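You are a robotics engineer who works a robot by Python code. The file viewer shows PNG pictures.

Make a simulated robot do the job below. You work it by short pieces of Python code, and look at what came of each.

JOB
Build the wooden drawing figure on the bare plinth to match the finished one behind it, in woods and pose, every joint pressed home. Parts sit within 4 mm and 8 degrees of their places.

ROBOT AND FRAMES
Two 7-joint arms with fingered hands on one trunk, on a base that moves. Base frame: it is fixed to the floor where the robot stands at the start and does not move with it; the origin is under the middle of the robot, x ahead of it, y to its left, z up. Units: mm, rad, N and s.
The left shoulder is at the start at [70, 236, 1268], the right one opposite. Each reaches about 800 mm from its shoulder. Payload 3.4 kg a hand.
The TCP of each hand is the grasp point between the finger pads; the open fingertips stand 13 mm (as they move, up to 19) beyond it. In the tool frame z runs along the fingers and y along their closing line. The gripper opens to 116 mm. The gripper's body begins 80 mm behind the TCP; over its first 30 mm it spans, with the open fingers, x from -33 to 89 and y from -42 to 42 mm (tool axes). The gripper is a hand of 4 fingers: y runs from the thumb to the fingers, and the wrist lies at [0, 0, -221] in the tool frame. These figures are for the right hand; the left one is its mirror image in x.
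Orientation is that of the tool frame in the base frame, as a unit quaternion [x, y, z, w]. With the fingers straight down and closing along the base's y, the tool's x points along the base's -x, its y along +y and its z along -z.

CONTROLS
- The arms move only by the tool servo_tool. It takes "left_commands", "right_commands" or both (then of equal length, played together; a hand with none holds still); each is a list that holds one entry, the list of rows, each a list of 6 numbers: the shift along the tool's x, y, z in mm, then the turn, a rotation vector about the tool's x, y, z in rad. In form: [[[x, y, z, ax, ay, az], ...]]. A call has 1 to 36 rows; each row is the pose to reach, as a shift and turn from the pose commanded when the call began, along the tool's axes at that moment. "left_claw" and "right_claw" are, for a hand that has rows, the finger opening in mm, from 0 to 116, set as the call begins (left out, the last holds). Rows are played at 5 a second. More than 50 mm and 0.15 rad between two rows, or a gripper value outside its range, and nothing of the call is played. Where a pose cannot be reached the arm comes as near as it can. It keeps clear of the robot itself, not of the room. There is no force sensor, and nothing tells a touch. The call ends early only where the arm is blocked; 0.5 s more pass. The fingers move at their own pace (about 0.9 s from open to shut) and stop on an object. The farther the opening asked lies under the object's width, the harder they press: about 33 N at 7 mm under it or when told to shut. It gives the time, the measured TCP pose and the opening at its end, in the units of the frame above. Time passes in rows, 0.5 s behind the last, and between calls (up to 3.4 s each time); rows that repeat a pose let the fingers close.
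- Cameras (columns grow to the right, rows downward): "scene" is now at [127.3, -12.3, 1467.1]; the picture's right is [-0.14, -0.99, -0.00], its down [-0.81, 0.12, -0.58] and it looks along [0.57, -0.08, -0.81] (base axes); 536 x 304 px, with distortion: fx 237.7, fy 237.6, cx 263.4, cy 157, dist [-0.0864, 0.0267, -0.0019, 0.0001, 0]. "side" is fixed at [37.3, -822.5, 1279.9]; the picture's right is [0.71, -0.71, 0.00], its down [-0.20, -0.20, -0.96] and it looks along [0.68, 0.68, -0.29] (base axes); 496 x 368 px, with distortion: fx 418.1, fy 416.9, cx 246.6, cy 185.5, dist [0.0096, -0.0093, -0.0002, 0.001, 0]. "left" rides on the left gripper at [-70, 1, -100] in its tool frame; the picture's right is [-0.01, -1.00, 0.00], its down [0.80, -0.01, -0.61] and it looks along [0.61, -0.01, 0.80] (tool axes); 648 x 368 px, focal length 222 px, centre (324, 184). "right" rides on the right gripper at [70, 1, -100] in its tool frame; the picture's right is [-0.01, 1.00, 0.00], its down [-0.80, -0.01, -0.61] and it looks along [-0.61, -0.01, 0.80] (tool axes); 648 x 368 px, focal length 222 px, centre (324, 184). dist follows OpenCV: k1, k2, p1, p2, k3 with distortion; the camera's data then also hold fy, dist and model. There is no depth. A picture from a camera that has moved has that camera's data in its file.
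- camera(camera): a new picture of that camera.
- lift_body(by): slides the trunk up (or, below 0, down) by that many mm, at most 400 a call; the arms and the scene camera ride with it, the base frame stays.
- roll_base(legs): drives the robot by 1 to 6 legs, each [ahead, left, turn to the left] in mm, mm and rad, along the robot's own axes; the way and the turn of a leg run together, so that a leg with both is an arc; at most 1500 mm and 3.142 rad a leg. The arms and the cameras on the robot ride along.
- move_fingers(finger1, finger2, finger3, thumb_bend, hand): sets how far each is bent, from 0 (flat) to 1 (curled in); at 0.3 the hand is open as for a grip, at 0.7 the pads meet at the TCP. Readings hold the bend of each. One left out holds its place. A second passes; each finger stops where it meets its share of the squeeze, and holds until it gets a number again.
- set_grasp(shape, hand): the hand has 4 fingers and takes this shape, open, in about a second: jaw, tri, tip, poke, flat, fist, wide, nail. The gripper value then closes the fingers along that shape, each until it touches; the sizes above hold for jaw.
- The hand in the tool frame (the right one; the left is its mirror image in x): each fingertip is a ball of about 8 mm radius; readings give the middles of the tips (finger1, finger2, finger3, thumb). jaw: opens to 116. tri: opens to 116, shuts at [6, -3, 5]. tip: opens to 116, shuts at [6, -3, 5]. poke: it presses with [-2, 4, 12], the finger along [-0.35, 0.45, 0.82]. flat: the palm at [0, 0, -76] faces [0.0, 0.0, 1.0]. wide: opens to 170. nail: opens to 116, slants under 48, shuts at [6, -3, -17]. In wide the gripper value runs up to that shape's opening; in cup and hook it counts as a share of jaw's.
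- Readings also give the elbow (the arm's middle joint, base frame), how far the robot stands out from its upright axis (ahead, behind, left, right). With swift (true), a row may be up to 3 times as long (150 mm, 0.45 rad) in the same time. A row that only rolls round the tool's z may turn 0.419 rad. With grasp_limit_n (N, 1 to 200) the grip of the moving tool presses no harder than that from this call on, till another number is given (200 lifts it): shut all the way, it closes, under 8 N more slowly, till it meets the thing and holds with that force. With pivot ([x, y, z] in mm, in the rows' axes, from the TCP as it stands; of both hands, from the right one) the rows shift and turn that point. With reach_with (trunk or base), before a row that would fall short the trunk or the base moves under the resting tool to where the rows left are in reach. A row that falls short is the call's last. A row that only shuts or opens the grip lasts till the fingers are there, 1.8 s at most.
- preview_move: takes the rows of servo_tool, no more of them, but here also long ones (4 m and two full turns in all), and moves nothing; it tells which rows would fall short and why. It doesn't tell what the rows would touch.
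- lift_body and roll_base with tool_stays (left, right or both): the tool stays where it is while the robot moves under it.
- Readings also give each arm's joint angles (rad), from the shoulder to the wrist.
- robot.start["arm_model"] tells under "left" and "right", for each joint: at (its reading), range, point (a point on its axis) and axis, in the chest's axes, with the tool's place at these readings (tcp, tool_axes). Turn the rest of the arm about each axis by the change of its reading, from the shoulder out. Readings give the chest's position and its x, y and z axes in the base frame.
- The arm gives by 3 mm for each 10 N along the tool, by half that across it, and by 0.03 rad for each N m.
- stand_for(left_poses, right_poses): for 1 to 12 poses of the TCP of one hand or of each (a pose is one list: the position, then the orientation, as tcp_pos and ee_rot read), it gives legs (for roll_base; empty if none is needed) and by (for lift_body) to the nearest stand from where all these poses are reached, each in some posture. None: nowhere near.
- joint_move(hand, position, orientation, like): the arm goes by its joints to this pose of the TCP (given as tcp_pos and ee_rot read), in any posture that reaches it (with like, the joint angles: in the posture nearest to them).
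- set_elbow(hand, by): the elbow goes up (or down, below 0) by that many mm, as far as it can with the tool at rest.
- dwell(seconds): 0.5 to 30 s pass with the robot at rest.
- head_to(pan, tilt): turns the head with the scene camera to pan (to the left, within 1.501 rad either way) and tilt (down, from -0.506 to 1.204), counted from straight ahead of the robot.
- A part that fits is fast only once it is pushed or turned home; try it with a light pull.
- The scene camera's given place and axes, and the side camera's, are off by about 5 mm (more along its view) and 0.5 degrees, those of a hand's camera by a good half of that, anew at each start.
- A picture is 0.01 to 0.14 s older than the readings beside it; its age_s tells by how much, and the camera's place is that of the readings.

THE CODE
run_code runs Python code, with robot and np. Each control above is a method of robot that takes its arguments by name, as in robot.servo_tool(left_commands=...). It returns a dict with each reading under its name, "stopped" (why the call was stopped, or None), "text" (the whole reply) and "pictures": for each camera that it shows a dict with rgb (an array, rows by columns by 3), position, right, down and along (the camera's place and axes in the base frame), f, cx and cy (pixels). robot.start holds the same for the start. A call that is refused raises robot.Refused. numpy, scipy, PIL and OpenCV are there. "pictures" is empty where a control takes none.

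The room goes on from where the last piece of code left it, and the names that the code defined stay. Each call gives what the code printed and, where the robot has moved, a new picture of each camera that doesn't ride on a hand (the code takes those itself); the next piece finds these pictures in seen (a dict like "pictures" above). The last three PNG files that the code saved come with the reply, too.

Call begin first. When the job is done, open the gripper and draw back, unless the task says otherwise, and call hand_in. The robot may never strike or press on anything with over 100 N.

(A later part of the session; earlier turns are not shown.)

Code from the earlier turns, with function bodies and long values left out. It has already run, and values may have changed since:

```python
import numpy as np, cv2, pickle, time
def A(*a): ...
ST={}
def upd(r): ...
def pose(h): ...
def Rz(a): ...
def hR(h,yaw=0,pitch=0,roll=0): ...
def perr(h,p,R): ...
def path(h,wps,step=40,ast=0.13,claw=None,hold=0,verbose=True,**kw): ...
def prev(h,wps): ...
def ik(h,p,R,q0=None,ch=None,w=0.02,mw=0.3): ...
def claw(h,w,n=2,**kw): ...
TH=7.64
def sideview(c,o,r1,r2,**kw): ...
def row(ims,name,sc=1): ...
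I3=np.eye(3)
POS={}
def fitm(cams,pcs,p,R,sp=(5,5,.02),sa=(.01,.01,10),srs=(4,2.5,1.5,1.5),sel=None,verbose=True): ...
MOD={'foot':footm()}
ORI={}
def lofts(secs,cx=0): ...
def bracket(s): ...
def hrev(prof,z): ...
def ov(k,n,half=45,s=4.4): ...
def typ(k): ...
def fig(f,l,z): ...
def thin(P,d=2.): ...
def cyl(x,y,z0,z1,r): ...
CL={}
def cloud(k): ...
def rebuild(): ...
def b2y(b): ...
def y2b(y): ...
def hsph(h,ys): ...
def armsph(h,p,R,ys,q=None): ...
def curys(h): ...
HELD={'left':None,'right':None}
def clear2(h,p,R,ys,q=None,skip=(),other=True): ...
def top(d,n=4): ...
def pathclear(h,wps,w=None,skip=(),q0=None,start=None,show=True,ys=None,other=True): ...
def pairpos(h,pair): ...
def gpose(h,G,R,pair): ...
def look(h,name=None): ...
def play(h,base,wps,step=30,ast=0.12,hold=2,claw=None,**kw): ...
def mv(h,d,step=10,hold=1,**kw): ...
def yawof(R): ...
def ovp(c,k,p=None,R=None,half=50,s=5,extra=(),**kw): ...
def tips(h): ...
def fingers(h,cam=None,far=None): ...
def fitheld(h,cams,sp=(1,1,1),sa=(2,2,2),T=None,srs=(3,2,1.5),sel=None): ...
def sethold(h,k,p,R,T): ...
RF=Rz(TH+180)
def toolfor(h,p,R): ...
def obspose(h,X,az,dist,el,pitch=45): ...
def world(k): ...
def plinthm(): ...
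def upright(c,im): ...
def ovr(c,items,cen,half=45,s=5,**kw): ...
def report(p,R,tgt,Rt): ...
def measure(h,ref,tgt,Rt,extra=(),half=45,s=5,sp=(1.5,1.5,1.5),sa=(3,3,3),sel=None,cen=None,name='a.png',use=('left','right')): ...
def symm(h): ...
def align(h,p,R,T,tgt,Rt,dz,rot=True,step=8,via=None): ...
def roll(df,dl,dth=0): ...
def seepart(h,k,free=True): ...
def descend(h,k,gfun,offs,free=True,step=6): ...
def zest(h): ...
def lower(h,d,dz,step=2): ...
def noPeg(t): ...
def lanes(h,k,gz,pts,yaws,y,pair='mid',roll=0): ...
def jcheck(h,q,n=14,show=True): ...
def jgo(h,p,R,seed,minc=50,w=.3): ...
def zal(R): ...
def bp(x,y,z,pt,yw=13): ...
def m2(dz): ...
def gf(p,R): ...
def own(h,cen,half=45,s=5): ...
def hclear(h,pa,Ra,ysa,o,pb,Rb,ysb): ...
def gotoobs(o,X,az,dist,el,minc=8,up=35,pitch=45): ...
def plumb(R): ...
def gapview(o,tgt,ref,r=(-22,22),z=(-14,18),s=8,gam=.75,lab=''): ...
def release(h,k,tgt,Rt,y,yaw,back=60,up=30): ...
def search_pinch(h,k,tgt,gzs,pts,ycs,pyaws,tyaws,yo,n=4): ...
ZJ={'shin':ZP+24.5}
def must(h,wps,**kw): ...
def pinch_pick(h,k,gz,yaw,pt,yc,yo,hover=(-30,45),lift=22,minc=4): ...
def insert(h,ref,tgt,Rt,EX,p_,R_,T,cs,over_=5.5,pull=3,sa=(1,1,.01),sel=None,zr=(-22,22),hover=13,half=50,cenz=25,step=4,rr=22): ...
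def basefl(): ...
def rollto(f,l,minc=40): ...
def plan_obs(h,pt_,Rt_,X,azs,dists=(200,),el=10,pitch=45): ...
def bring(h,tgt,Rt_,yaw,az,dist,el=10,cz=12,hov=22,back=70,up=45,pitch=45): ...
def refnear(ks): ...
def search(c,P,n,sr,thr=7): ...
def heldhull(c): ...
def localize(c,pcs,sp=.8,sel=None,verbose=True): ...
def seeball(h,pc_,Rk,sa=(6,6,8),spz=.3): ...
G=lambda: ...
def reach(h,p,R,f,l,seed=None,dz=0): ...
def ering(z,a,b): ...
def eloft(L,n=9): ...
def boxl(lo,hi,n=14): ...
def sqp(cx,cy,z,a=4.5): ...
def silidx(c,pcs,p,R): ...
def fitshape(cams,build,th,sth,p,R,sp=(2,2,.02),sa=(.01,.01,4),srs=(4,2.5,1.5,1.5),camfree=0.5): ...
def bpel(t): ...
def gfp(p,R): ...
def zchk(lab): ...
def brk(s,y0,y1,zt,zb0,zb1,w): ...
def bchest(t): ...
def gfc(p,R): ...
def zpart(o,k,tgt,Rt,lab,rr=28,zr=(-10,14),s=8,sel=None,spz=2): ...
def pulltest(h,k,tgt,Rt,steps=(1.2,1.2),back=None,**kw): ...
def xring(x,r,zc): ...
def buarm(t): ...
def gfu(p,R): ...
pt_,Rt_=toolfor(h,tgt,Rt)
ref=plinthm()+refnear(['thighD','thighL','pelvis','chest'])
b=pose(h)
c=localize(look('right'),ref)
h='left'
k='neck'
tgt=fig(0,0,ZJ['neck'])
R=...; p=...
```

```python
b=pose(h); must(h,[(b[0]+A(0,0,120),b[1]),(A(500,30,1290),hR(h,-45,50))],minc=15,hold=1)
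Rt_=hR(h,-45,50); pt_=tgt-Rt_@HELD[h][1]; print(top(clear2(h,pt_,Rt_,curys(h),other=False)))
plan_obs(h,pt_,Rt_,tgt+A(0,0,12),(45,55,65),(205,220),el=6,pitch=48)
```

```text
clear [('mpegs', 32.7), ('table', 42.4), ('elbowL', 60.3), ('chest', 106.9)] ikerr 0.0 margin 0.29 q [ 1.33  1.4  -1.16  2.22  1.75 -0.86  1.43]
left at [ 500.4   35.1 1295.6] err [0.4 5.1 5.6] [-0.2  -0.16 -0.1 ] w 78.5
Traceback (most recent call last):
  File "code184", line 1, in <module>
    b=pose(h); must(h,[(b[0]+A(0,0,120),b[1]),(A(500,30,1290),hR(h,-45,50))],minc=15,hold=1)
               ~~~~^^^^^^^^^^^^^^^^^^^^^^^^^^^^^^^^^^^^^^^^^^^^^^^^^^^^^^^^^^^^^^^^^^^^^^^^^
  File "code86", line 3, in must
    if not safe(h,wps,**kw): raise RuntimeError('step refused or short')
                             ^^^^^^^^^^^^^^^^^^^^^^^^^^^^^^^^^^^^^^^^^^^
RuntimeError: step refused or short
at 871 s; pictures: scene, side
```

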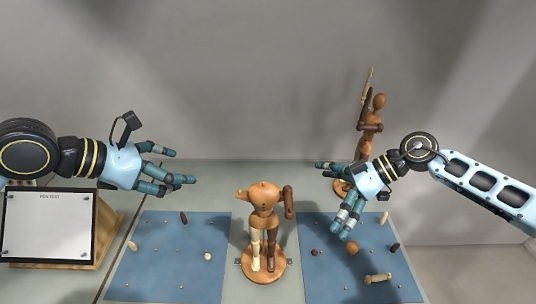

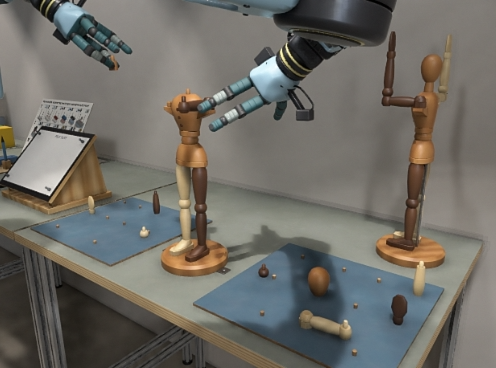

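```python
def safe(h,wps,w=116,skip=(),minc=15,**kw):
    c_,e_,q_=pathclear(h,wps,w=w,skip=skip); t=prev(h,wps)
    if not t.startswith('every row'): print(t.split('\n')[0]); return False
    if c_<minc: print('too close'); return False
    r=path(h,wps,**kw); e,a=perr(h,*wps[-1])
    return (not r['stopped']) and np.linalg.norm(e)<10 and np.linalg.norm(a)<2
Rt_=hR(h,-45,50); pt_=tgt-Rt_@HELD[h][1]; print(top(clear2(h,pt_,Rt_,curys(h),other=False)))
plan_obs(h,pt_,Rt_,tgt+A(0,0,12),(45,55,65),(205,220),el=6,pitch=48)
```

```text
[('chest', 2.7), ('uarmD', 36.0), ('pelvis', 75.4), ('rod', 137.3)]
45 205 [('uarmD', 69.1), ('chest', 79.9)] hands 39 [ 0.92  0.88 -0.98  2.42 -2.34  1.26  2.3 ] 0.0 0.10
45 220 [('uarmD', 78.6), ('chest', 89.6)] hands 52 [ 0.92  0.94 -0.97  2.47 -2.33  1.25  2.31] 0.0 0.04
55 205 [('uarmD', 67.8), ('chest', 80.4)] hands 48 [ 1.03  1.01 -1.05  2.34 -2.09  1.03  2.04] 0.0 0.18
55 220 [('uarmD', 75.1), ('chest', 89.4)] hands 58 [ 1.04  1.09 -1.05  2.38 -2.06  1.    2.04] 0.0 0.13
65 205 [('uarmD', 57.5), ('chest', 79.8)] hands 48 [ 1.18  1.08 -1.19  2.22 -1.78  0.87  1.69] 0.0 0.30
65 220 [('uarmD', 64.9), ('chest', 90.5)] hands 60 [ 1.19  1.15 -1.2   2.25 -1.74  0.85  1.66] 0.0 0.26
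at 871 s; pictures: none, as the robot has not moved
```

```python
ref=plinthm()+refnear(['thighD','thighL','pelvis','chest','uarmD']); EX=[(MOD['chest'],POS['chest'],RF)]
b=pose('right'); must('right',[(b[0]+A(0,-20,60),b[1])],minc=15)
bring(h,tgt,Rt_,-45,52,200,el=6,cz=12,pitch=48,back=45,up=45)
p_,R_,T,cs=measure(h,ref,tgt,plumb(pose(h)[1]@HELD[h][2]),EX,half=45,s=6,sa=(3,3,.01),sp=(1.5,1.5,1.5),cen=tgt+A(0,0,20))
print(ST[h+'_fingertips'])
```

```text
clear [('uarmD', 79.5), ('chest', 104.8), ('pelvis', 165.4), ('thighD', 185.9)] ikerr 0.0 margin 0.78 q [ 1.29  1.07 -1.24  1.64 -0.93  1.23  0.45]
right at [ 570.  -291.1 1244.3] err [-0.5  2.1 -1.2] [-0.07 -0.08 -0.03] w 167.3
   q [1.285, 1.077, -1.227, 1.662, -0.942, 1.218, 0.466]
clear [('uarmD', 68.0), ('chest', 77.0), ('otherarm', 120.7), ('pelvis', 147.8)] ikerr 0.0 margin 0.07 q [ 1.33  1.03 -1.37  2.35 -2.14  0.95  2.24]
right at [ 514.9 -195.7 1239.5] err [-1.08 -1.38  1.29] [-0.    0.01  0.23] w 167.3
   q [1.365, 1.038, -1.398, 2.365, -2.142, 0.941, 2.26]
clear [('chest', 14.0), ('otherarm', 37.5), ('uarmD', 47.4), ('pelvis', 97.4)] ikerr 0.0 margin 0.30 q [ 1.33  0.73 -1.26  2.    1.18 -0.95  1.94]
left at [ 568.2 -142.1 1267.2] err [ 0.14 -4.53 -4.37] [-0.06  0.06 -0.19] w 78.5
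   q [1.312, 0.724, -1.251, 2.011, 1.155, -0.955, 1.957]
loc left [-0.02 -0.18  0.09]
loc right [ 0.5   0.66 -0.12]
fit [ 563.6  -137.33 1237.03] yaw 19.9 tilt [ 0.3  -1.83] n [51, 53] med 0.15 sd [0.24 0.42 0.25 1.31 0.86 0.02]
offset f,l,z [-0.12 -4.92 16.83] rot about f,l,z [1.85 0.05 0.05]
[[-19.4, 47.4, 4.4], [19.0, 13.5, 7.1], [19.1, -13.6, 6.2], [-19.1, -46.8, 5.1]]
at 877 s; pictures: scene, side, a.png
```

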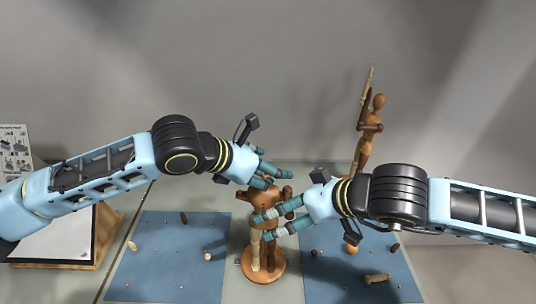

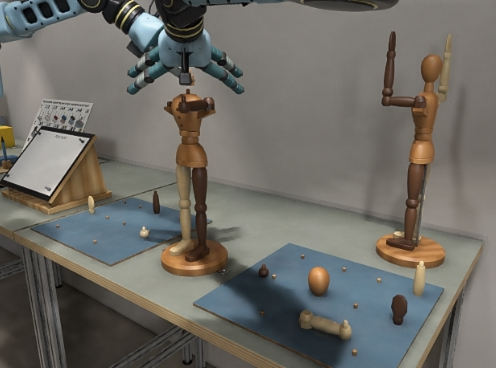

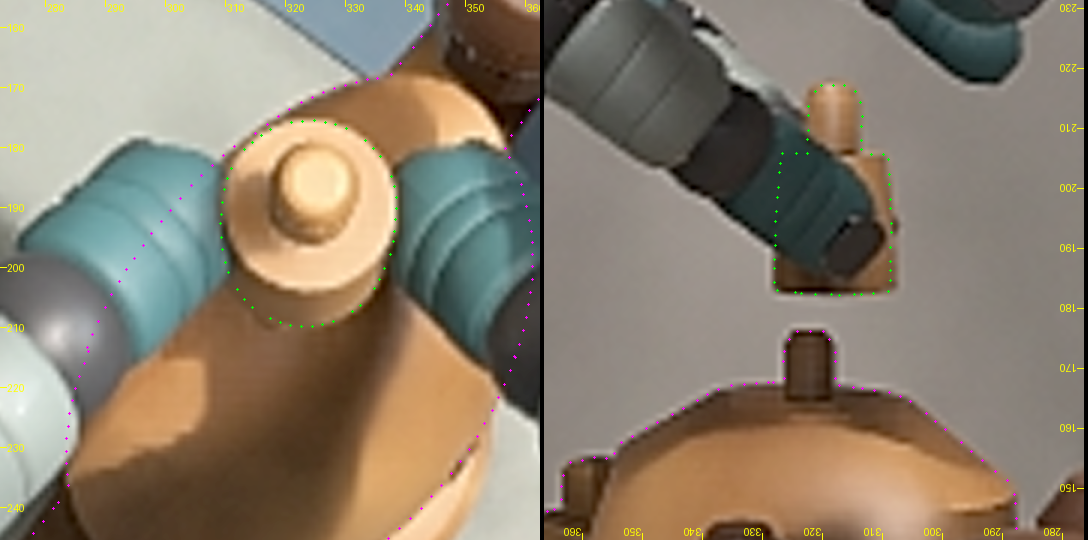

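```python
MOD['neck']=eloft([(0,9.1,9.1),(10,8.9,8.9),(20.2,8.1,8.1),(20.2,4,4),(27.2,4,4),(30.2,2.7,2.7)],12); CL.pop('neck',None); cloud('neck')
p_,R_,T=fitheld(h,cs,sp=(1.5,1.5,1.5),sa=(1,1,.01))
p_,R_,T,cs=insert(h,ref,tgt,None,EX,p_,R_,T,cs,over_=3,pull=0,sa=(.8,.8,.01),half=45,cenz=12,zr=(-12,34))
print(ST[h+'_fingertips'])
```

```text
fit [ 563.98 -137.43 1237.08] yaw 19.9 tilt [-0.9  -1.23] n [49, 54] med 0.20 sd [0.23 0.43 0.26 1.29 0.84 0.02]
in hand [26.88  0.27 13.83]
left at [ 568.1 -136.  1262. ] err [ 0.    0.68 -0.71] [0.12 0.11 0.13] w 78.5
loc left [-0.37  1.33  0.23]
loc right [ 0.66  0.71 -0.24]
fit [ 563.06 -132.57 1232.08] yaw 20.0 tilt [ 0.06 -0.14] n [51, 53] med 0.17 sd [0.22 0.37 0.25 1.1  0.78 0.02]
offset f,l,z [-0.02 -0.13 11.88] rot about f,l,z [ 0.14  0.04 -0.01]
left at [ 567.  -135.3 1254.7] err [-1.1   0.57  0.08] [ 0.04 -0.02 -0.1 ] w 78.5
loc left [-0.64  0.23 -0.17]
loc right [ 0.53  0.8  -0.15]
fit [ 562.6  -132.14 1225.79] yaw 20.0 tilt [-2.11  2.6 ] n [49, 50] med 0.25 sd [0.22 0.27 0.3  0.88 0.89 0.02]
offset f,l,z [-0.41  0.35  5.59] rot about f,l,z [-2.86 -1.74  0.01]
left at [ 566.7 -137.2 1248.1] err [-0.3  -1.9   1.99] [-0.16 -0.1  -0.06] w 78.5
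loc left [-0.4   0.27 -0.19]
loc right [ 0.06  0.78 -1.15]
fit [ 562.82 -132.47 1219.98] yaw 19.9 tilt [ 0.69 -0.19] n [46, 42] med 0.20 sd [0.2  0.26 0.5  0.9  0.77 0.02]
offset f,l,z [-0.24 -0.   -0.22] rot about f,l,z [0.28 0.66 0.06]
PRESSED [-0.24 -0.   -0.22] [ 567.56 -136.66 1248.08]
left at [ 566.7 -137.  1248.6] err [ 0.   0.2 -2.5] [0.07 0.03 0.18] w 78.5
[[-19.4, 47.4, 4.4], [19.0, 13.5, 7.1], [19.1, -13.6, 6.2], [-19.1, -46.8, 5.1]]
at 882 s; pictures: scene, side, a.png, b.png
```

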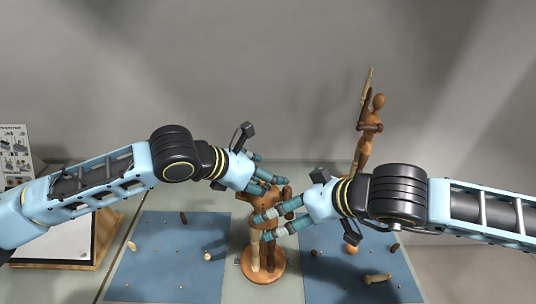

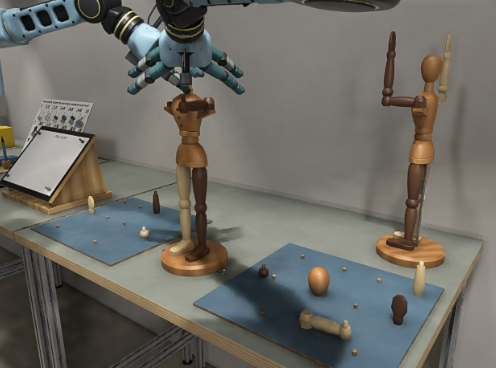

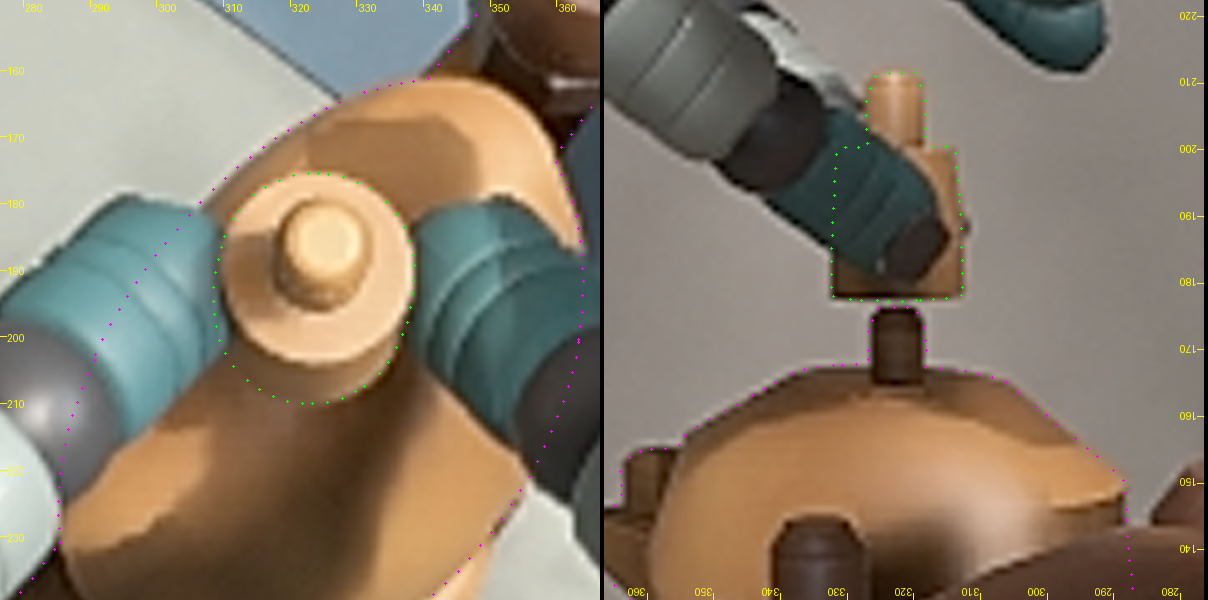

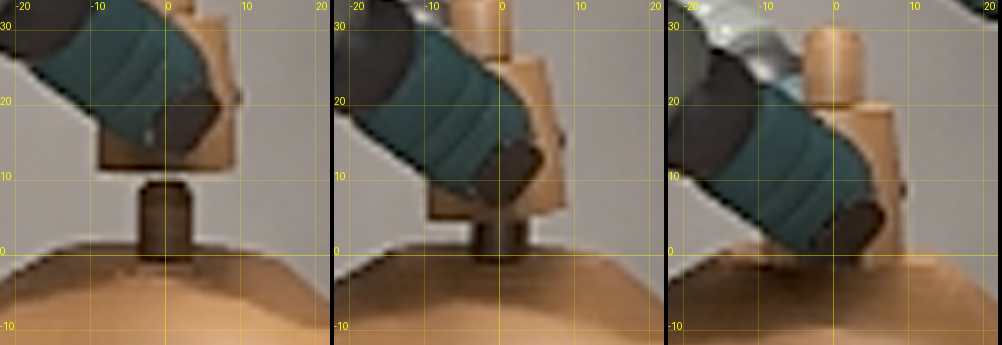

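```python
pulltest(h,k,tgt,I3,steps=(1.2,),back=1.4,rr=22,zr=(-10,34),s=8)
```

```text
cmd 0 [-0.09  0.05 -0.08]
left at [ 566.9 -136.9 1249. ] err [ 0.2  0.1 -0.8] [ 0.12  0.17 -0.14] w 78.5
cmd 1.2 [-0.1   0.06 -0.04]
left at [ 566.9 -137.  1248.9] err [ 0.  -0.1  1.3] [-0.12 -0.17  0.14] w 78.5
at 883 s; pictures: scene, side, b.png
```

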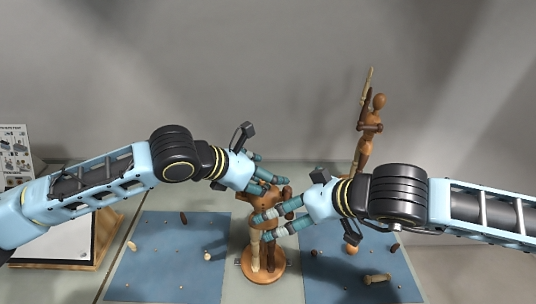

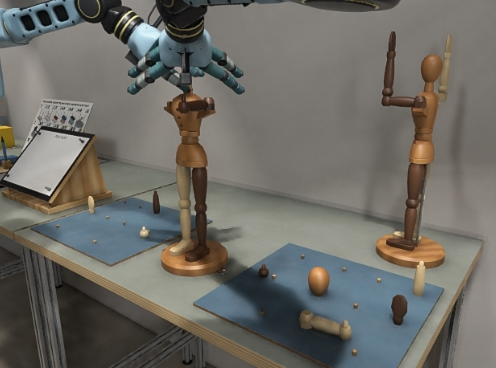

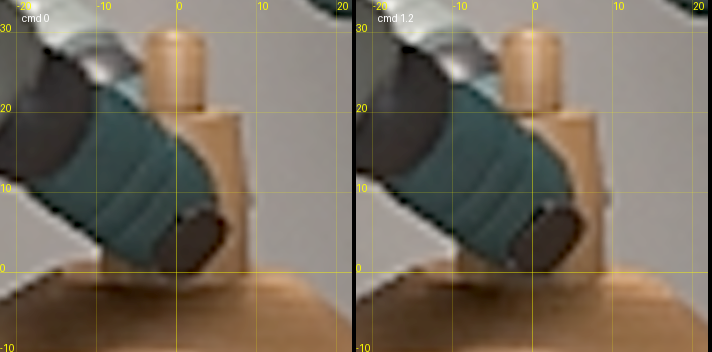

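```python
tgt[2]=ZJ['neck']=1220.05
print(release(h,k,tgt,I3,26,-45,back=60,up=45))
must('left',[(A(490,60,1300),hR('left',-45,50))],minc=15)
b=pose('right'); must('right',[(b[0]+A(-5,-50,30),b[1]),(A(530,-340,1250),hR('right',60,45,180))],minc=15)
must('left',[(A(490,70,1300),hR('left',-45,47,90))],minc=20,ast=.14)
must('left',[(A(490,70,1290),hR('left',-45,48,180))],minc=20,ast=.14,hold=1)
upd(robot.set_grasp(shape='wide',hand='left')); upd(robot.set_grasp(shape='jaw',hand='right'))
must('right',[(A(540,-380,1200),hR('right',55,40,90))],minc=20,ast=.14)
must('right',[(A(540,-400,1150),hR('right',30,20,0))],minc=20,ast=.14,hold=1)
h='right';k='uarmL'
def gfl(p,R): return gpose(h,p+R@A(20,0,11.6),hR(h,yawof(R),0),'mid')
pg,Rg=gfl(POS[k],ORI[k]); tgt=fig(0,55.1,ZJ['uarm']); Rt=Rz(TH+90); p2,R2=gfl(tgt,Rt)
for dz in (-100,0,50):
    q,e,mg=reach(h,pg,Rg,*basefl(),dz=dz); q2,e2,mg2=reach(h,p2+A(0,0,25),R2,*basefl(),dz=dz,seed=(1.7,.1,-1.5,1.2,-1.5,1.7,-2.1))
    print(dz,'pick',q,'%.1f %.2f'%(e,mg),'place',q2,'%.1f %.2f'%(e2,mg2))
print(top(clear2(h,pg,Rg,(28,28),skip=[k],other=False),2),top(clear2(h,p2,R2,(25,25),skip=[k],other=False),2))
```

```text
tips [[-19.4, 47.4, 4.4], [19.4, 26.4, 5.5], [19.1, -26.7, 4.7], [-19.1, -46.8, 5.1]] bend [0.43, 0.57, 0.57, 0.43] w 78.5 None
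clear [('chest', 11.7), ('neck', 12.7), ('otherarm', 21.4), ('uarmD', 41.5)] ikerr 0.0 margin 0.32 q [ 1.31  0.96 -1.16  2.2   1.32 -0.97  1.91]
left at [ 525.1  -93.9 1292.2] err [ 1.83 -0.53 -1.9 ] [0. 0. 0.] w 78.5
True
clear [('otherarm', 48.5), ('chest', 69.5), ('neck', 69.9), ('uarmD', 100.3)] ikerr 0.0 margin 0.27 q [ 1.2   1.49 -1.04  2.21  1.86 -0.87  1.3 ]
left at [ 490.1   61.8 1303.6] err [0.1 1.8 3.6] [ 0.4  -0.08  0.17] w 78.5
   q [1.203, 1.506, -1.019, 2.21, 1.871, -0.883, 1.292]
clear [('uarmD', 72.9), ('chest', 91.3), ('neck', 112.0), ('otherarm', 155.6)] ikerr 0.0 margin 0.09 q [ 1.39  1.53 -1.36  2.26 -1.38  0.83  1.32]
right at [ 529.3 -339.9 1247.7] err [-0.7  0.1 -2.3] [ 0.33 -0.08 -0.44] w 167.3
   q [1.347, 1.538, -1.319, 2.278, -1.398, 0.819, 1.344]
clear [('chest', 159.3), ('neck', 177.2), ('uarmD', 223.4), ('pelvis', 231.3)] ikerr 0.0 margin 0.32 q [ 1.19  1.47 -0.99  2.17  1.86 -0.96 -0.28]
left at [ 487.8   69.2 1297.4] err [-2.2 -0.8 -2.6] [-0.13 -0.15 -0.09] w 78.5
   q [1.147, 1.503, -0.96, 2.194, 1.868, -0.941, -0.284]
clear [('chest', 158.0), ('neck', 177.4), ('uarmD', 226.5), ('pelvis', 228.3)] ikerr 0.0 margin 0.33 q [ 1.1   1.49 -0.95  2.18  1.85 -0.91 -1.87]
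left at [ 489.4   70.3 1288.7] err [-0.6  0.3 -1.3] [0.03 0.24 0.05] w 78.5
   q [1.07, 1.508, -0.916, 2.194, 1.866, -0.904, -1.876]
clear [('uarmD', 98.0), ('chest', 128.9), ('neck', 172.0), ('pelvis', 197.9)] ikerr 0.0 margin 0.26 q [ 1.28  1.56 -1.38  2.21 -1.48  0.81 -0.24]
right at [ 540.5 -380.8 1200. ] err [ 0.5 -0.8  0. ] [-0.21 -0.13  0.13] w 115.5
   q [1.237, 1.567, -1.326, 2.22, -1.478, 0.813, -0.234]
clear [('uarmD', 111.1), ('chest', 121.8), ('pelvis', 168.2), ('neck', 173.9)] ikerr 0.0 margin 0.32 q [ 1.27  1.34 -1.39  2.17 -1.84  1.21 -1.1 ]
right at [ 540.4 -399.3 1152.2] err [0.4 0.7 2.2] [0.18 0.13 0.17] w 115.5
   q [1.237, 1.339, -1.339, 2.175, -1.838, 1.22, -1.103]
-100 pick [ 0.95  1.1  -1.41  1.61 -1.88  1.19  0.43] 0.0 0.82 place [ 2.   -0.23 -1.78  0.68 -1.08  1.71 -2.23] 0.0 0.17
0 pick [ 0.78  0.9  -1.4   1.29 -1.94  1.01  0.34] 0.0 0.92 place [ 1.74 -0.13 -1.65  0.91 -1.37  1.59 -2.1 ] 0.0 0.27
50 pick [ 0.72  0.75 -1.39  1.05 -1.93  0.91  0.25] 0.0 0.93 place [ 1.6  -0.12 -1.59  0.94 -1.53  1.57 -2.08] 0.0 0.29
[('table', 3.2), ('head', 25.8)] [('chest', 11.4), ('neck', 46.5)]
at 903 s; pictures: scene, side
```

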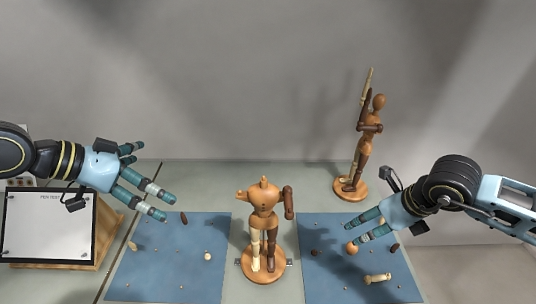

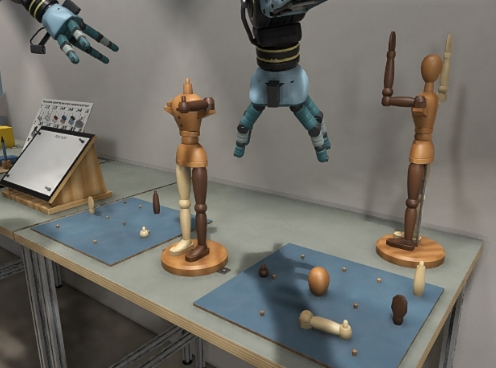

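```python
claw(h,44)
must(h,[(pg+A(0,0,200),hR(h,-30,0)),(pg+A(0,0,130),Rg),(pg+A(0,0,60),Rg)],minc=10,hold=2)
c,p_,R_=descend(h,k,gfl,[(0,0,25),(0,0,5),(0,0,0)],step=6)
e=c['T'][0]-gfl(p_,R_)[0]
if abs(e[2])>0.9 or np.hypot(*e[:2])>1.5: c,p_,R_=descend(h,k,gfl,[(0,0,0)],step=2)
row([ovp(c,k,p_,R_,half=(80,120),s=3,pts=tips(h))],'a.png'); print(tips(h))
```

```text
clear [('uarmL', 44.9), ('head', 54.2), ('table', 63.2), ('mpegs', 70.8)] ikerr 0.0 margin 0.37 q [ 0.93  1.03 -1.48  1.5  -1.89  1.09  0.42]
right at [ 545.7 -481.5  930.6] err [ 2.13  1.06 -1.69] [ 0.09 -0.07  0.1 ] w 44.1
   q [0.899, 1.028, -1.449, 1.503, -1.902, 1.098, 0.417]
fit [ 539.51 -463.16  856.09] yaw -75.9 tilt [ 0. -0.] n [180] med 0.25 sd [0.19 0.19 0.04 0.02 0.02 0.22]
right at [ 545.3 -484.5  900.6] err [ 0.93 -1.94  3.31] [ 0.13 -0.39 -0.09] w 44.1
fit [ 538.7  -462.65  856.09] yaw -75.9 tilt [-0. -0.] n [197] med 0.33 sd [0.18 0.2  0.04 0.02 0.02 0.21]
right at [ 542.6 -481.9  876.9] err [-0.98  0.15 -0.39] [-0.11  0.23 -0.14] w 44.1
fit [ 538.4  -463.12  856.09] yaw -75.8 tilt [-0. -0.] n [231] med 0.25 sd [0.13 0.12 0.04 0.02 0.02 0.15]
right at [ 545.3 -482.8  871.5] err [ 2.   -0.29 -0.79] [ 0.02 -0.16  0.2 ] w 44.1
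fit [ 539.14 -463.33  856.09] yaw -75.9 tilt [-0.  0.] n [237] med 0.34 sd [0.14 0.11 0.04 0.02 0.02 0.16]
grasp error (tool axes) [-0.44 -1.    0.3 ] world [ 0.86  0.67 -0.3 ]
[[ 521.03 -509.26  866.02]
 [ 511.56 -471.53  866.41]
 [ 569.88 -457.4   866.88]
 [ 578.7  -493.85  867.79]]
at 914 s; pictures: scene, side, a.png
```

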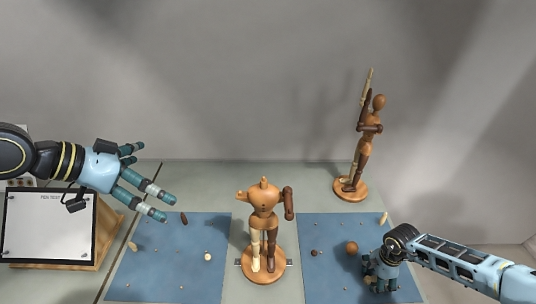

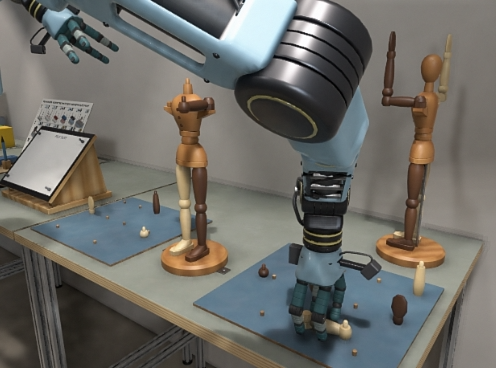

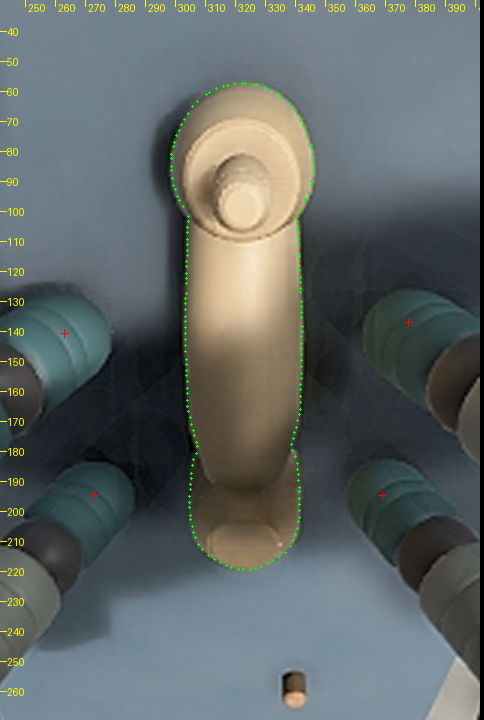

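```python
sethold(h,k,p_,R_,c['T'])
claw(h,0,n=6); print(ST[h+'_fingertips'],ST[h+'_width'])
mv(h,(0,0,25),step=5)
c=look(h); p_,R_,T=fitheld(h,[c],sp=(2,2,1.5),sa=(3,3,3),srs=(7,4,2,1.5)); im2=ovp(c,k,p_,R_,half=(70,115),s=3,pts=tips(h)); sethold(h,k,p_,R_,T)
row([im2],'a.png')
pt_,Rt_=toolfor(h,tgt,Rt); print(top(clear2(h,pt_,Rt_,curys(h),other=False)))
plan_obs(h,pt_,Rt_,tgt+Rt@A(15,0,5),(-10,-20,-30,-45),(200,220),el=0,pitch=50)
```

```text
in hand [-19.56   0.94  15.91]
[[19.1, 15.4, 4.0], [-18.7, 16.1, 4.1], [-18.6, -15.9, 3.9], [18.7, -14.9, 2.3]] 19.2
right at [ 544.4 -481.8  897. ] err [-0.8  1.   0.6] [0. 0. 0.] w 19.2
fit [ 539.74 -462.79  882.09] yaw -75.1 tilt [-0.79  1.21] n [196] med 0.18 sd [0.28 0.2  0.28 0.66 1.26 0.15]
in hand [-19.02   0.23  15.08]
[('chest', 0.5), ('neck', 36.9), ('pelvis', 61.9), ('uarmD', 87.0)]
-10 200 [('uarmD', 50.9), ('chest', 64.2)] hands 51 [ 0.7   0.89 -1.07  2.51  0.32 -1.41 -0.51] 0.0 0.01
-10 220 [('uarmD', 66.8), ('chest', 83.2)] hands 70 [ 0.38  0.73 -0.8   2.51  0.22 -1.49 -0.75] 16.5 0.00
-20 200 [('uarmD', 71.7), ('chest', 75.7)] hands 48 [ 0.66  1.06 -0.97  2.49  0.5  -1.13 -0.7 ] 0.0 0.02
-20 220 [('uarmD', 89.1), ('chest', 94.5)] hands 68 [ 0.41  1.01 -0.73  2.51  0.51 -1.17 -0.83] 12.8 0.00
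-30 200 [('chest', 86.3), ('uarmD', 92.3)] hands 48 [ 0.7   1.2  -0.96  2.43  0.76 -0.88 -0.95] 0.0 0.09
-30 220 [('chest', 105.0), ('uarmD', 110.7)] hands 67 [ 0.69  1.3  -0.97  2.49  0.76 -0.82 -0.92] 0.0 0.02
-45 200 [('chest', 100.7), ('uarmD', 121.9)] hands 48 [ 0.87  1.28 -1.08  2.25  1.31 -0.68 -1.57] 0.0 0.27
-45 220 [('chest', 118.8), ('uarmD', 141.3)] hands 63 [ 0.86  1.37 -1.09  2.29  1.37 -0.63 -1.62] 0.0 0.23
at 918 s; pictures: scene, side, a.png
```

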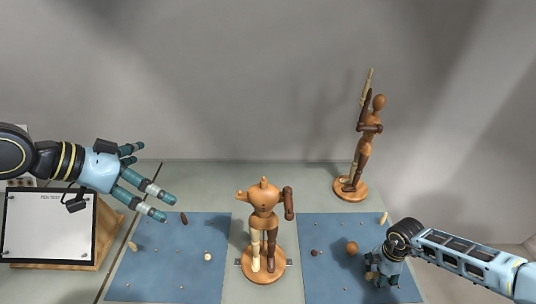

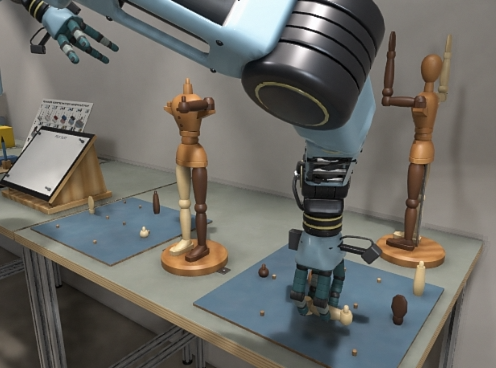

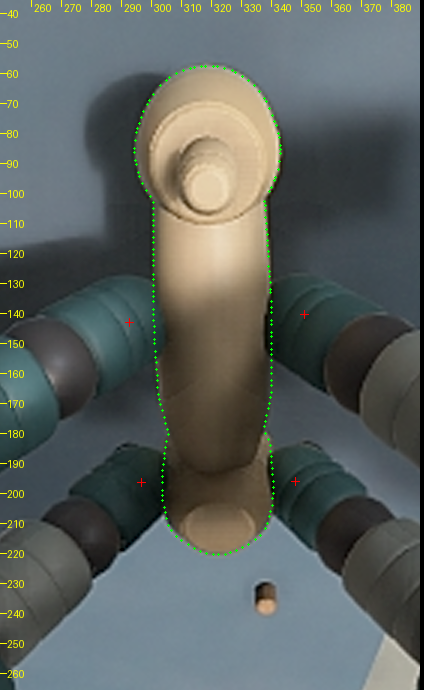

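```python
b=pose(h)
must(h,[(b[0]+A(0,0,150),b[1]),(A(530,-400,1200),hR(h,10,0))],minc=15)
must(h,[(A(530,-330,1310),hR(h,70,0))],minc=20)
ref=plinthm()+refnear(['thighD','thighL','pelvis','chest','uarmD','neck']); EX=[(MOD['chest'],POS['chest'],RF)]
p,R=obspose('left',tgt+Rt@A(15,0,5),-33,195,0,50)
must('left',[(p+A(0,25,25),R),(p,R)],minc=25,hold=2)
must(h,[(A(545,-220,1315),Rt_),(pt_+A(0,0,105),Rt_),(pt_+A(0,0,25),Rt_)],minc=5,hold=2,step=25)
p_,R_,T,cs=measure(h,ref,tgt,Rt,EX,half=75,s=4.5,sa=(2,2,1),sp=(1.5,1.5,1.5),cen=tgt+Rt@A(25,0,22))
```

```text
clear [('table', 42.8), ('mpegs', 46.7), ('head', 51.4), ('handD', 88.1)] ikerr 0.0 margin 0.31 q [ 1.42  1.1  -1.32  1.94 -1.6   1.7  -0.78]
right at [ 531.4 -399.3 1199.2] err [ 1.4  0.7 -0.8] [-0.23 -0.02 -0.02] w 19.2
   q [1.347, 1.079, -1.236, 1.936, -1.621, 1.737, -0.775]
clear [('uarmD', 116.8), ('chest', 129.5), ('neck', 150.5), ('pelvis', 204.6)] ikerr 0.0 margin 0.22 q [ 1.87  0.85 -1.53  1.79 -1.31  1.78 -1.68]
right at [ 530.6 -329.9 1311.2] err [0.6 0.1 1.2] [ 0.22  0.29 -0.2 ] w 19.2
   q [1.792, 0.84, -1.421, 1.787, -1.349, 1.84, -1.663]
clear [('chest', 85.8), ('uarmD', 93.9), ('neck', 107.7), ('pelvis', 124.0)] ikerr 0.0 margin 0.12 q [ 0.85  1.23 -1.09  2.39  0.85 -0.81 -1.02]
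left at [ 489.2  -21.1 1189.8] err [-3.52  1.05  3.41] [-0.01 -0.35  0.1 ] w 170.0
   q [0.853, 1.26, -1.082, 2.419, 0.855, -0.801, -1.007]
clear [('chest', 10.2), ('neck', 34.5), ('otherarm', 46.8), ('uarmD', 81.9)] ikerr 0.0 margin 0.19 q [ 1.85 -0.16 -1.84  0.91 -1.17  1.52 -2.12]
right at [ 552.2  -58.6 1230.7] err [-0.83  0.04 -0.97] [-0.26 -0.01  0.23] w 18.6
   q [1.691, -0.129, -1.567, 0.932, -1.485, 1.653, -2.07]
loc left [ 0.08 -1.03 -0.37]
loc right [ 0.19 -1.67 -0.77]
fit [ 555.84  -78.3  1216.25] yaw 98.6 tilt [-2.61  4.17] n [139, 177] med 0.29 sd [0.25 0.16 0.21 0.26 1.15 0.2 ]
offset f,l,z [ 0.04 -0.48 24.2 ] rot about f,l,z [-4.5  -1.99  1.01]
at 932 s; pictures: scene, side, a.png
```

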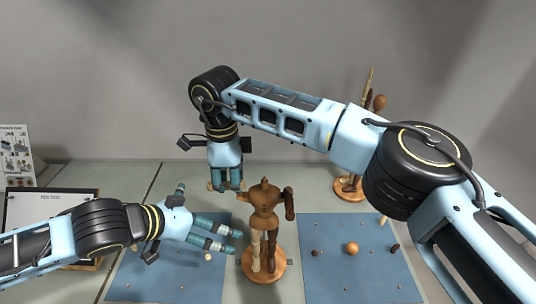

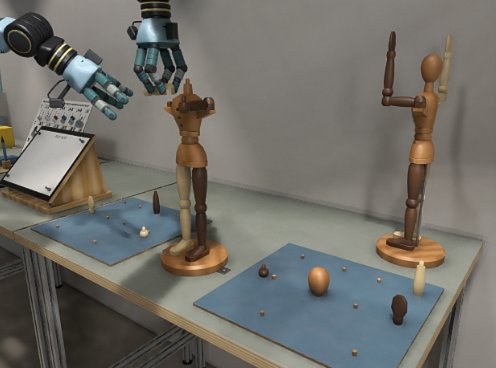

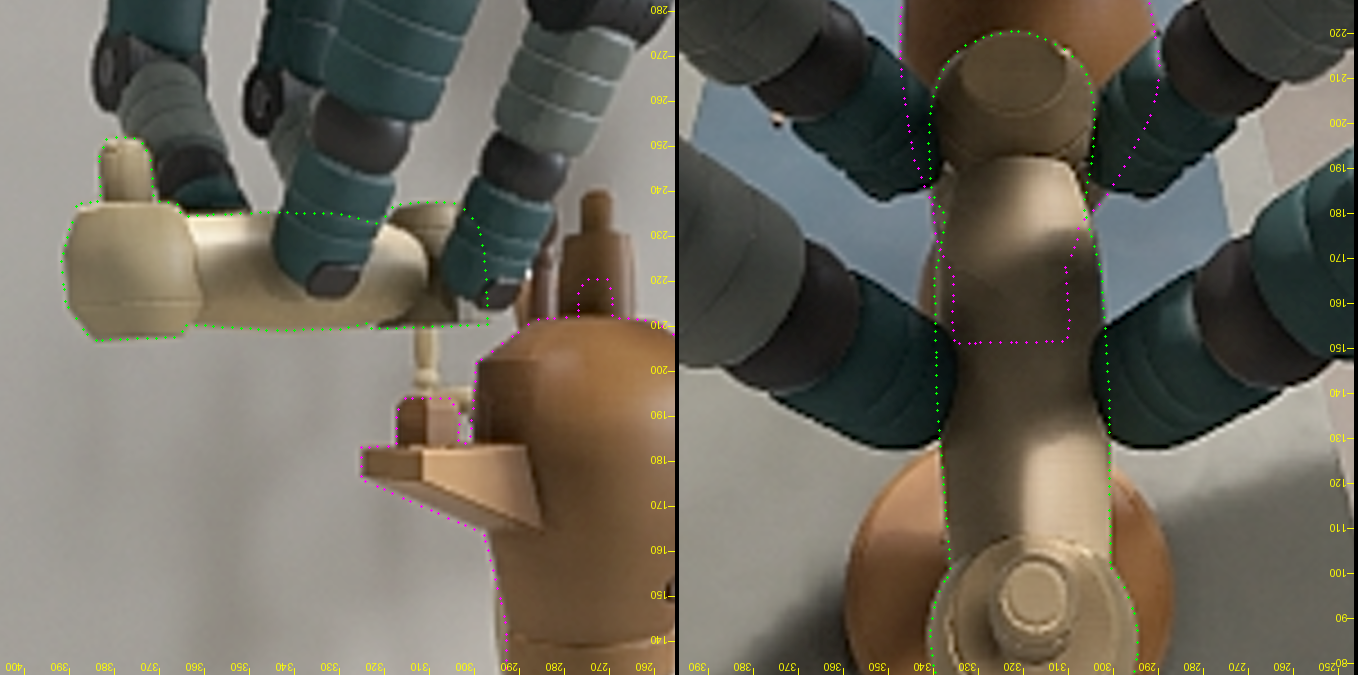

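```python
sethold(h,k,p_,R_,T)
align(h,p_,R_,T,tgt,Rt,14,step=5)
p_,R_,T,cs=measure(h,ref,tgt,Rt,EX,half=75,s=4.5,sa=(2,2,1),sp=(1.5,1.5,1.5),cen=tgt+Rt@A(25,0,18)); print(ST[h+'_fingertips'])
```

```text
in hand [-20.99   0.77  15.55]
right at [ 553.   -59.  1221.2] err [-0.26 -1.22 -1.43] [-0.07 -0.3   0.19] w 18.6
loc left [ 0.12 -1.12 -0.46]
loc right [ 0.15 -0.14 -1.12]
fit [ 554.78  -78.74 1207.  ] yaw 97.4 tilt [0.68 0.52] n [140, 179] med 0.28 sd [0.34 0.1  0.21 0.28 1.34 0.2 ]
offset f,l,z [-1.07 -0.77 14.95] rot about f,l,z [-0.43  0.74 -0.25]
[[19.4, 14.8, 3.6], [-18.7, 16.1, 4.1], [-19.2, -15.8, 3.9], [19.8, -14.7, 3.3]]
at 933 s; pictures: scene, side, a.png
```

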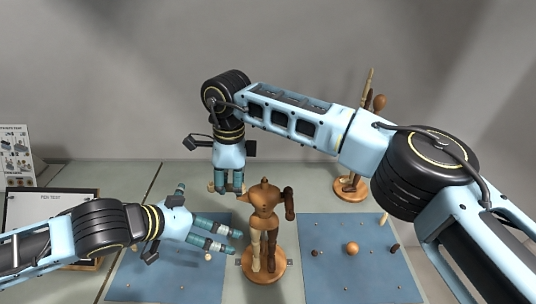

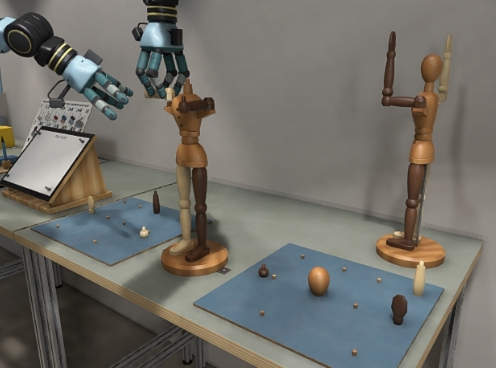

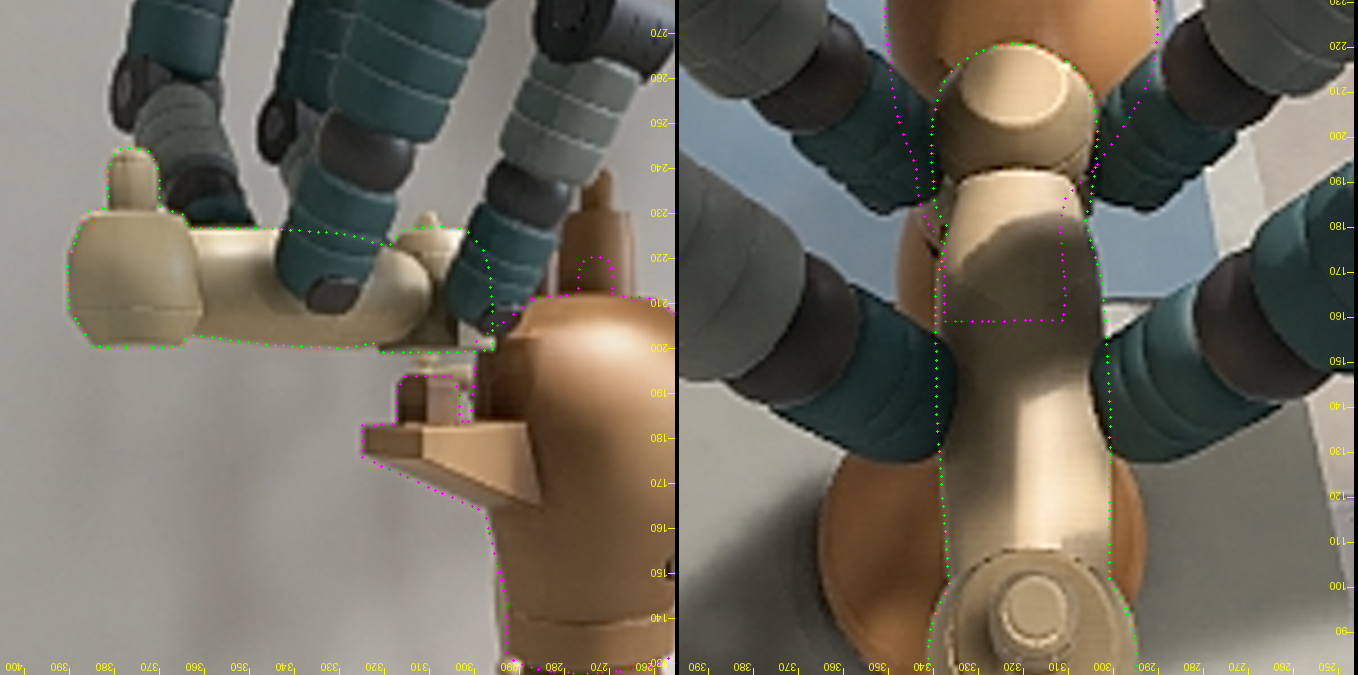

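```python
p_,R_,T,cs=insert(h,ref,tgt,Rt,EX,p_,R_,T,cs,over_=3,pull=0,sa=(1,1,.5),half=75,cenz=12,zr=(-14,34),rr=30)
print(ST[h+'_fingertips'])
row([sideview(cs[0],tgt,(-70,30),(-14,40),s=9,gam=.7)],'c.png')
```

```text
in hand [-20.67   0.38  14.94]
right at [ 552.4  -58.8 1221.2] err [-0.82 -0.64  0.1 ] [ 0.02  0.12 -0.35] w 18.6
loc left [ 0.13 -1.13 -0.36]
loc right [-0.28 -0.6  -0.41]
fit [ 554.8   -78.47 1204.74] yaw 97.4 tilt [ 0.37 -0.22] n [140, 183] med 0.27 sd [0.28 0.11 0.19 0.24 1.03 0.2 ]
offset f,l,z [-1.01 -0.51 12.69] rot about f,l,z [ 0.27  0.34 -0.29]
right at [ 555.3  -57.  1212.5] err [ 1.97  1.16 -0.51] [-0.01  0.16  0.09] w 18.6
loc left [-0.07 -0.91 -0.42]
loc right [-0.29  0.68 -1.16]
fit [ 556.75  -77.48 1197.  ] yaw 97.4 tilt [0.07 0.09] n [137, 184] med 0.32 sd [0.3  0.12 0.21 0.27 1.1  0.2 ]
offset f,l,z [1.05 0.21 4.95] rot about f,l,z [-0.08  0.08 -0.25]
right at [ 553.8  -57.2 1208.6] err [-1.5  -0.2   4.05] [ 0.17 -0.15 -0.17] w 18.7
loc left [ 0.63 -0.75 -0.46]
loc right [-0.1  -0.43 -0.79]
fit [ 556.59  -77.11 1192.16] yaw 97.6 tilt [-2.24  0.07] n [134, 186] med 0.40 sd [0.31 0.17 0.24 0.28 1.24 0.21]
offset f,l,z [0.95 0.6  0.11] rot about f,l,z [-0.36 -2.21 -0.07]
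PRESSED [0.95 0.6  0.11] [ 553.67  -56.89 1208.59]
right at [ 553.9  -57.2 1208.8] err [ 0.1  0.  -2.8] [0. 0. 0.] w 18.7
[[19.4, 14.8, 3.6], [-18.7, 16.1, 4.1], [-19.2, -15.8, 3.9], [19.0, -14.3, 3.1]]
at 938 s; pictures: scene, side, a.png, b.png, c.png
```

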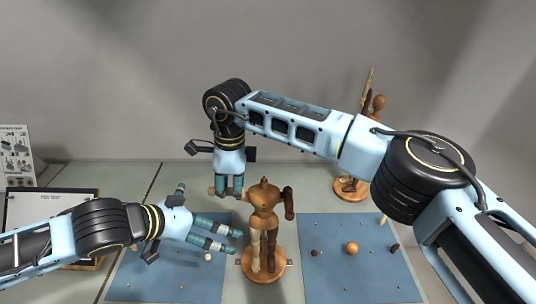

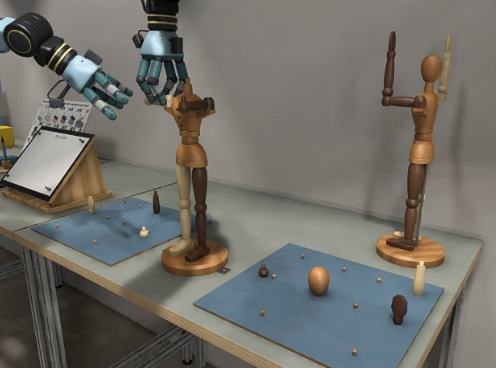

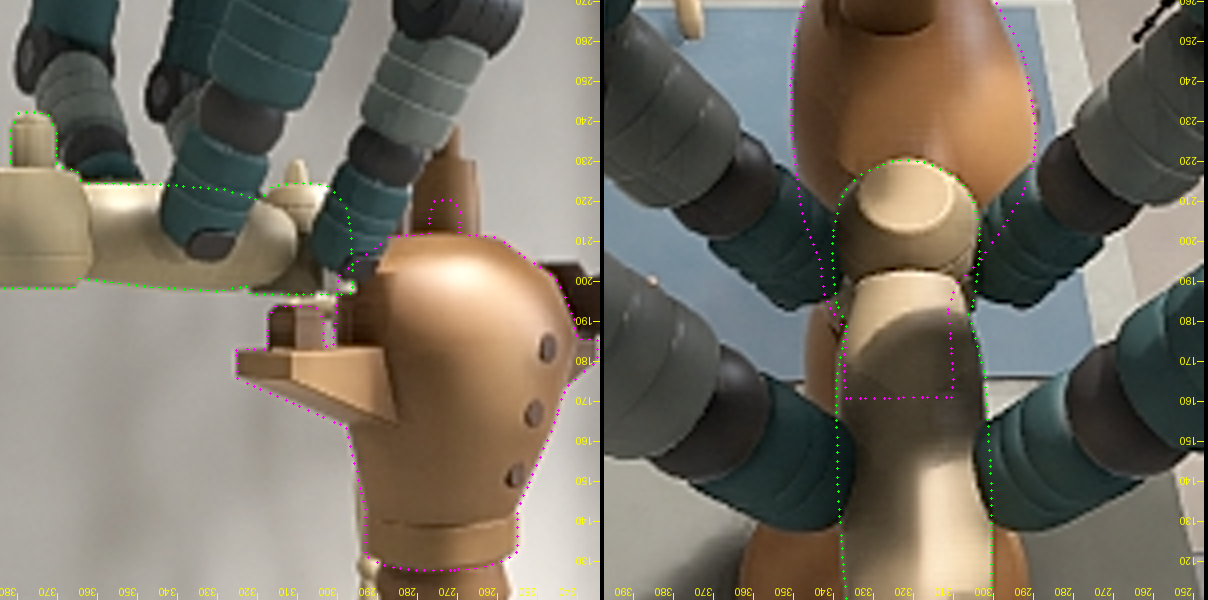

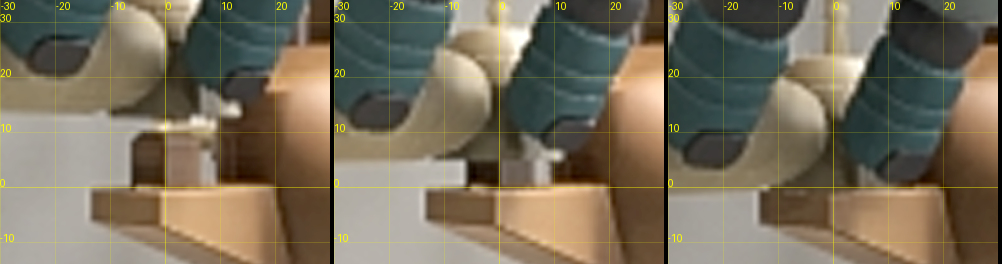

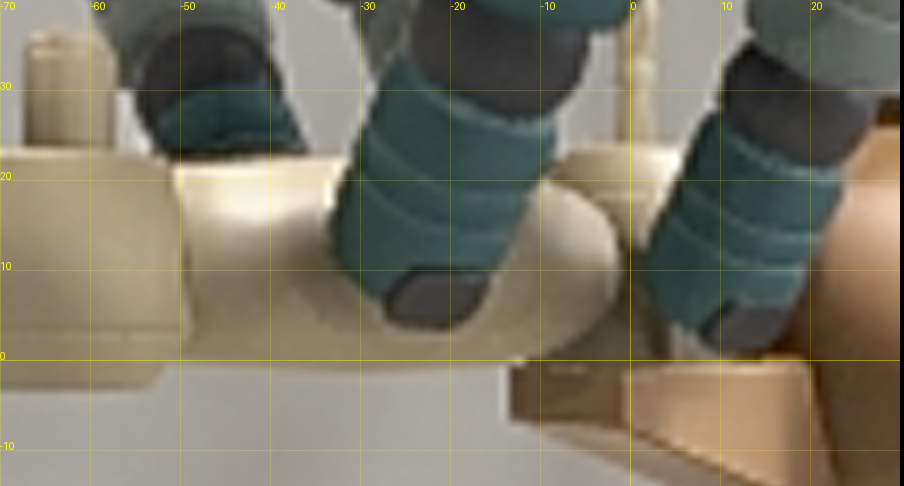

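```python
z0=pose(h)[0][2]
pulltest(h,k,tgt,Rt,steps=(1.0,0.7),back=1.7,rr=30,zr=(-10,28),s=7)
```

```text
cmd 0 [ 0.32  0.55 -0.38]
right at [ 554.   -57.3 1209.1] err [ 0.1 -0.1 -0.7] [0. 0. 0.] w 18.6
cmd 1.0 [ 0.21  0.54 -0.19]
right at [ 553.8  -57.9 1208.3] err [-0.2 -0.6 -1.5] [-0.01  0.16  0.  ] w 18.6
cmd 1.7 [0.27 0.39 0.14]
right at [ 553.9  -57.8 1208.2] err [0.1 0.1 1.6] [-0.    0.   -0.09] w 18.6
at 940 s; pictures: scene, side, b.png
```

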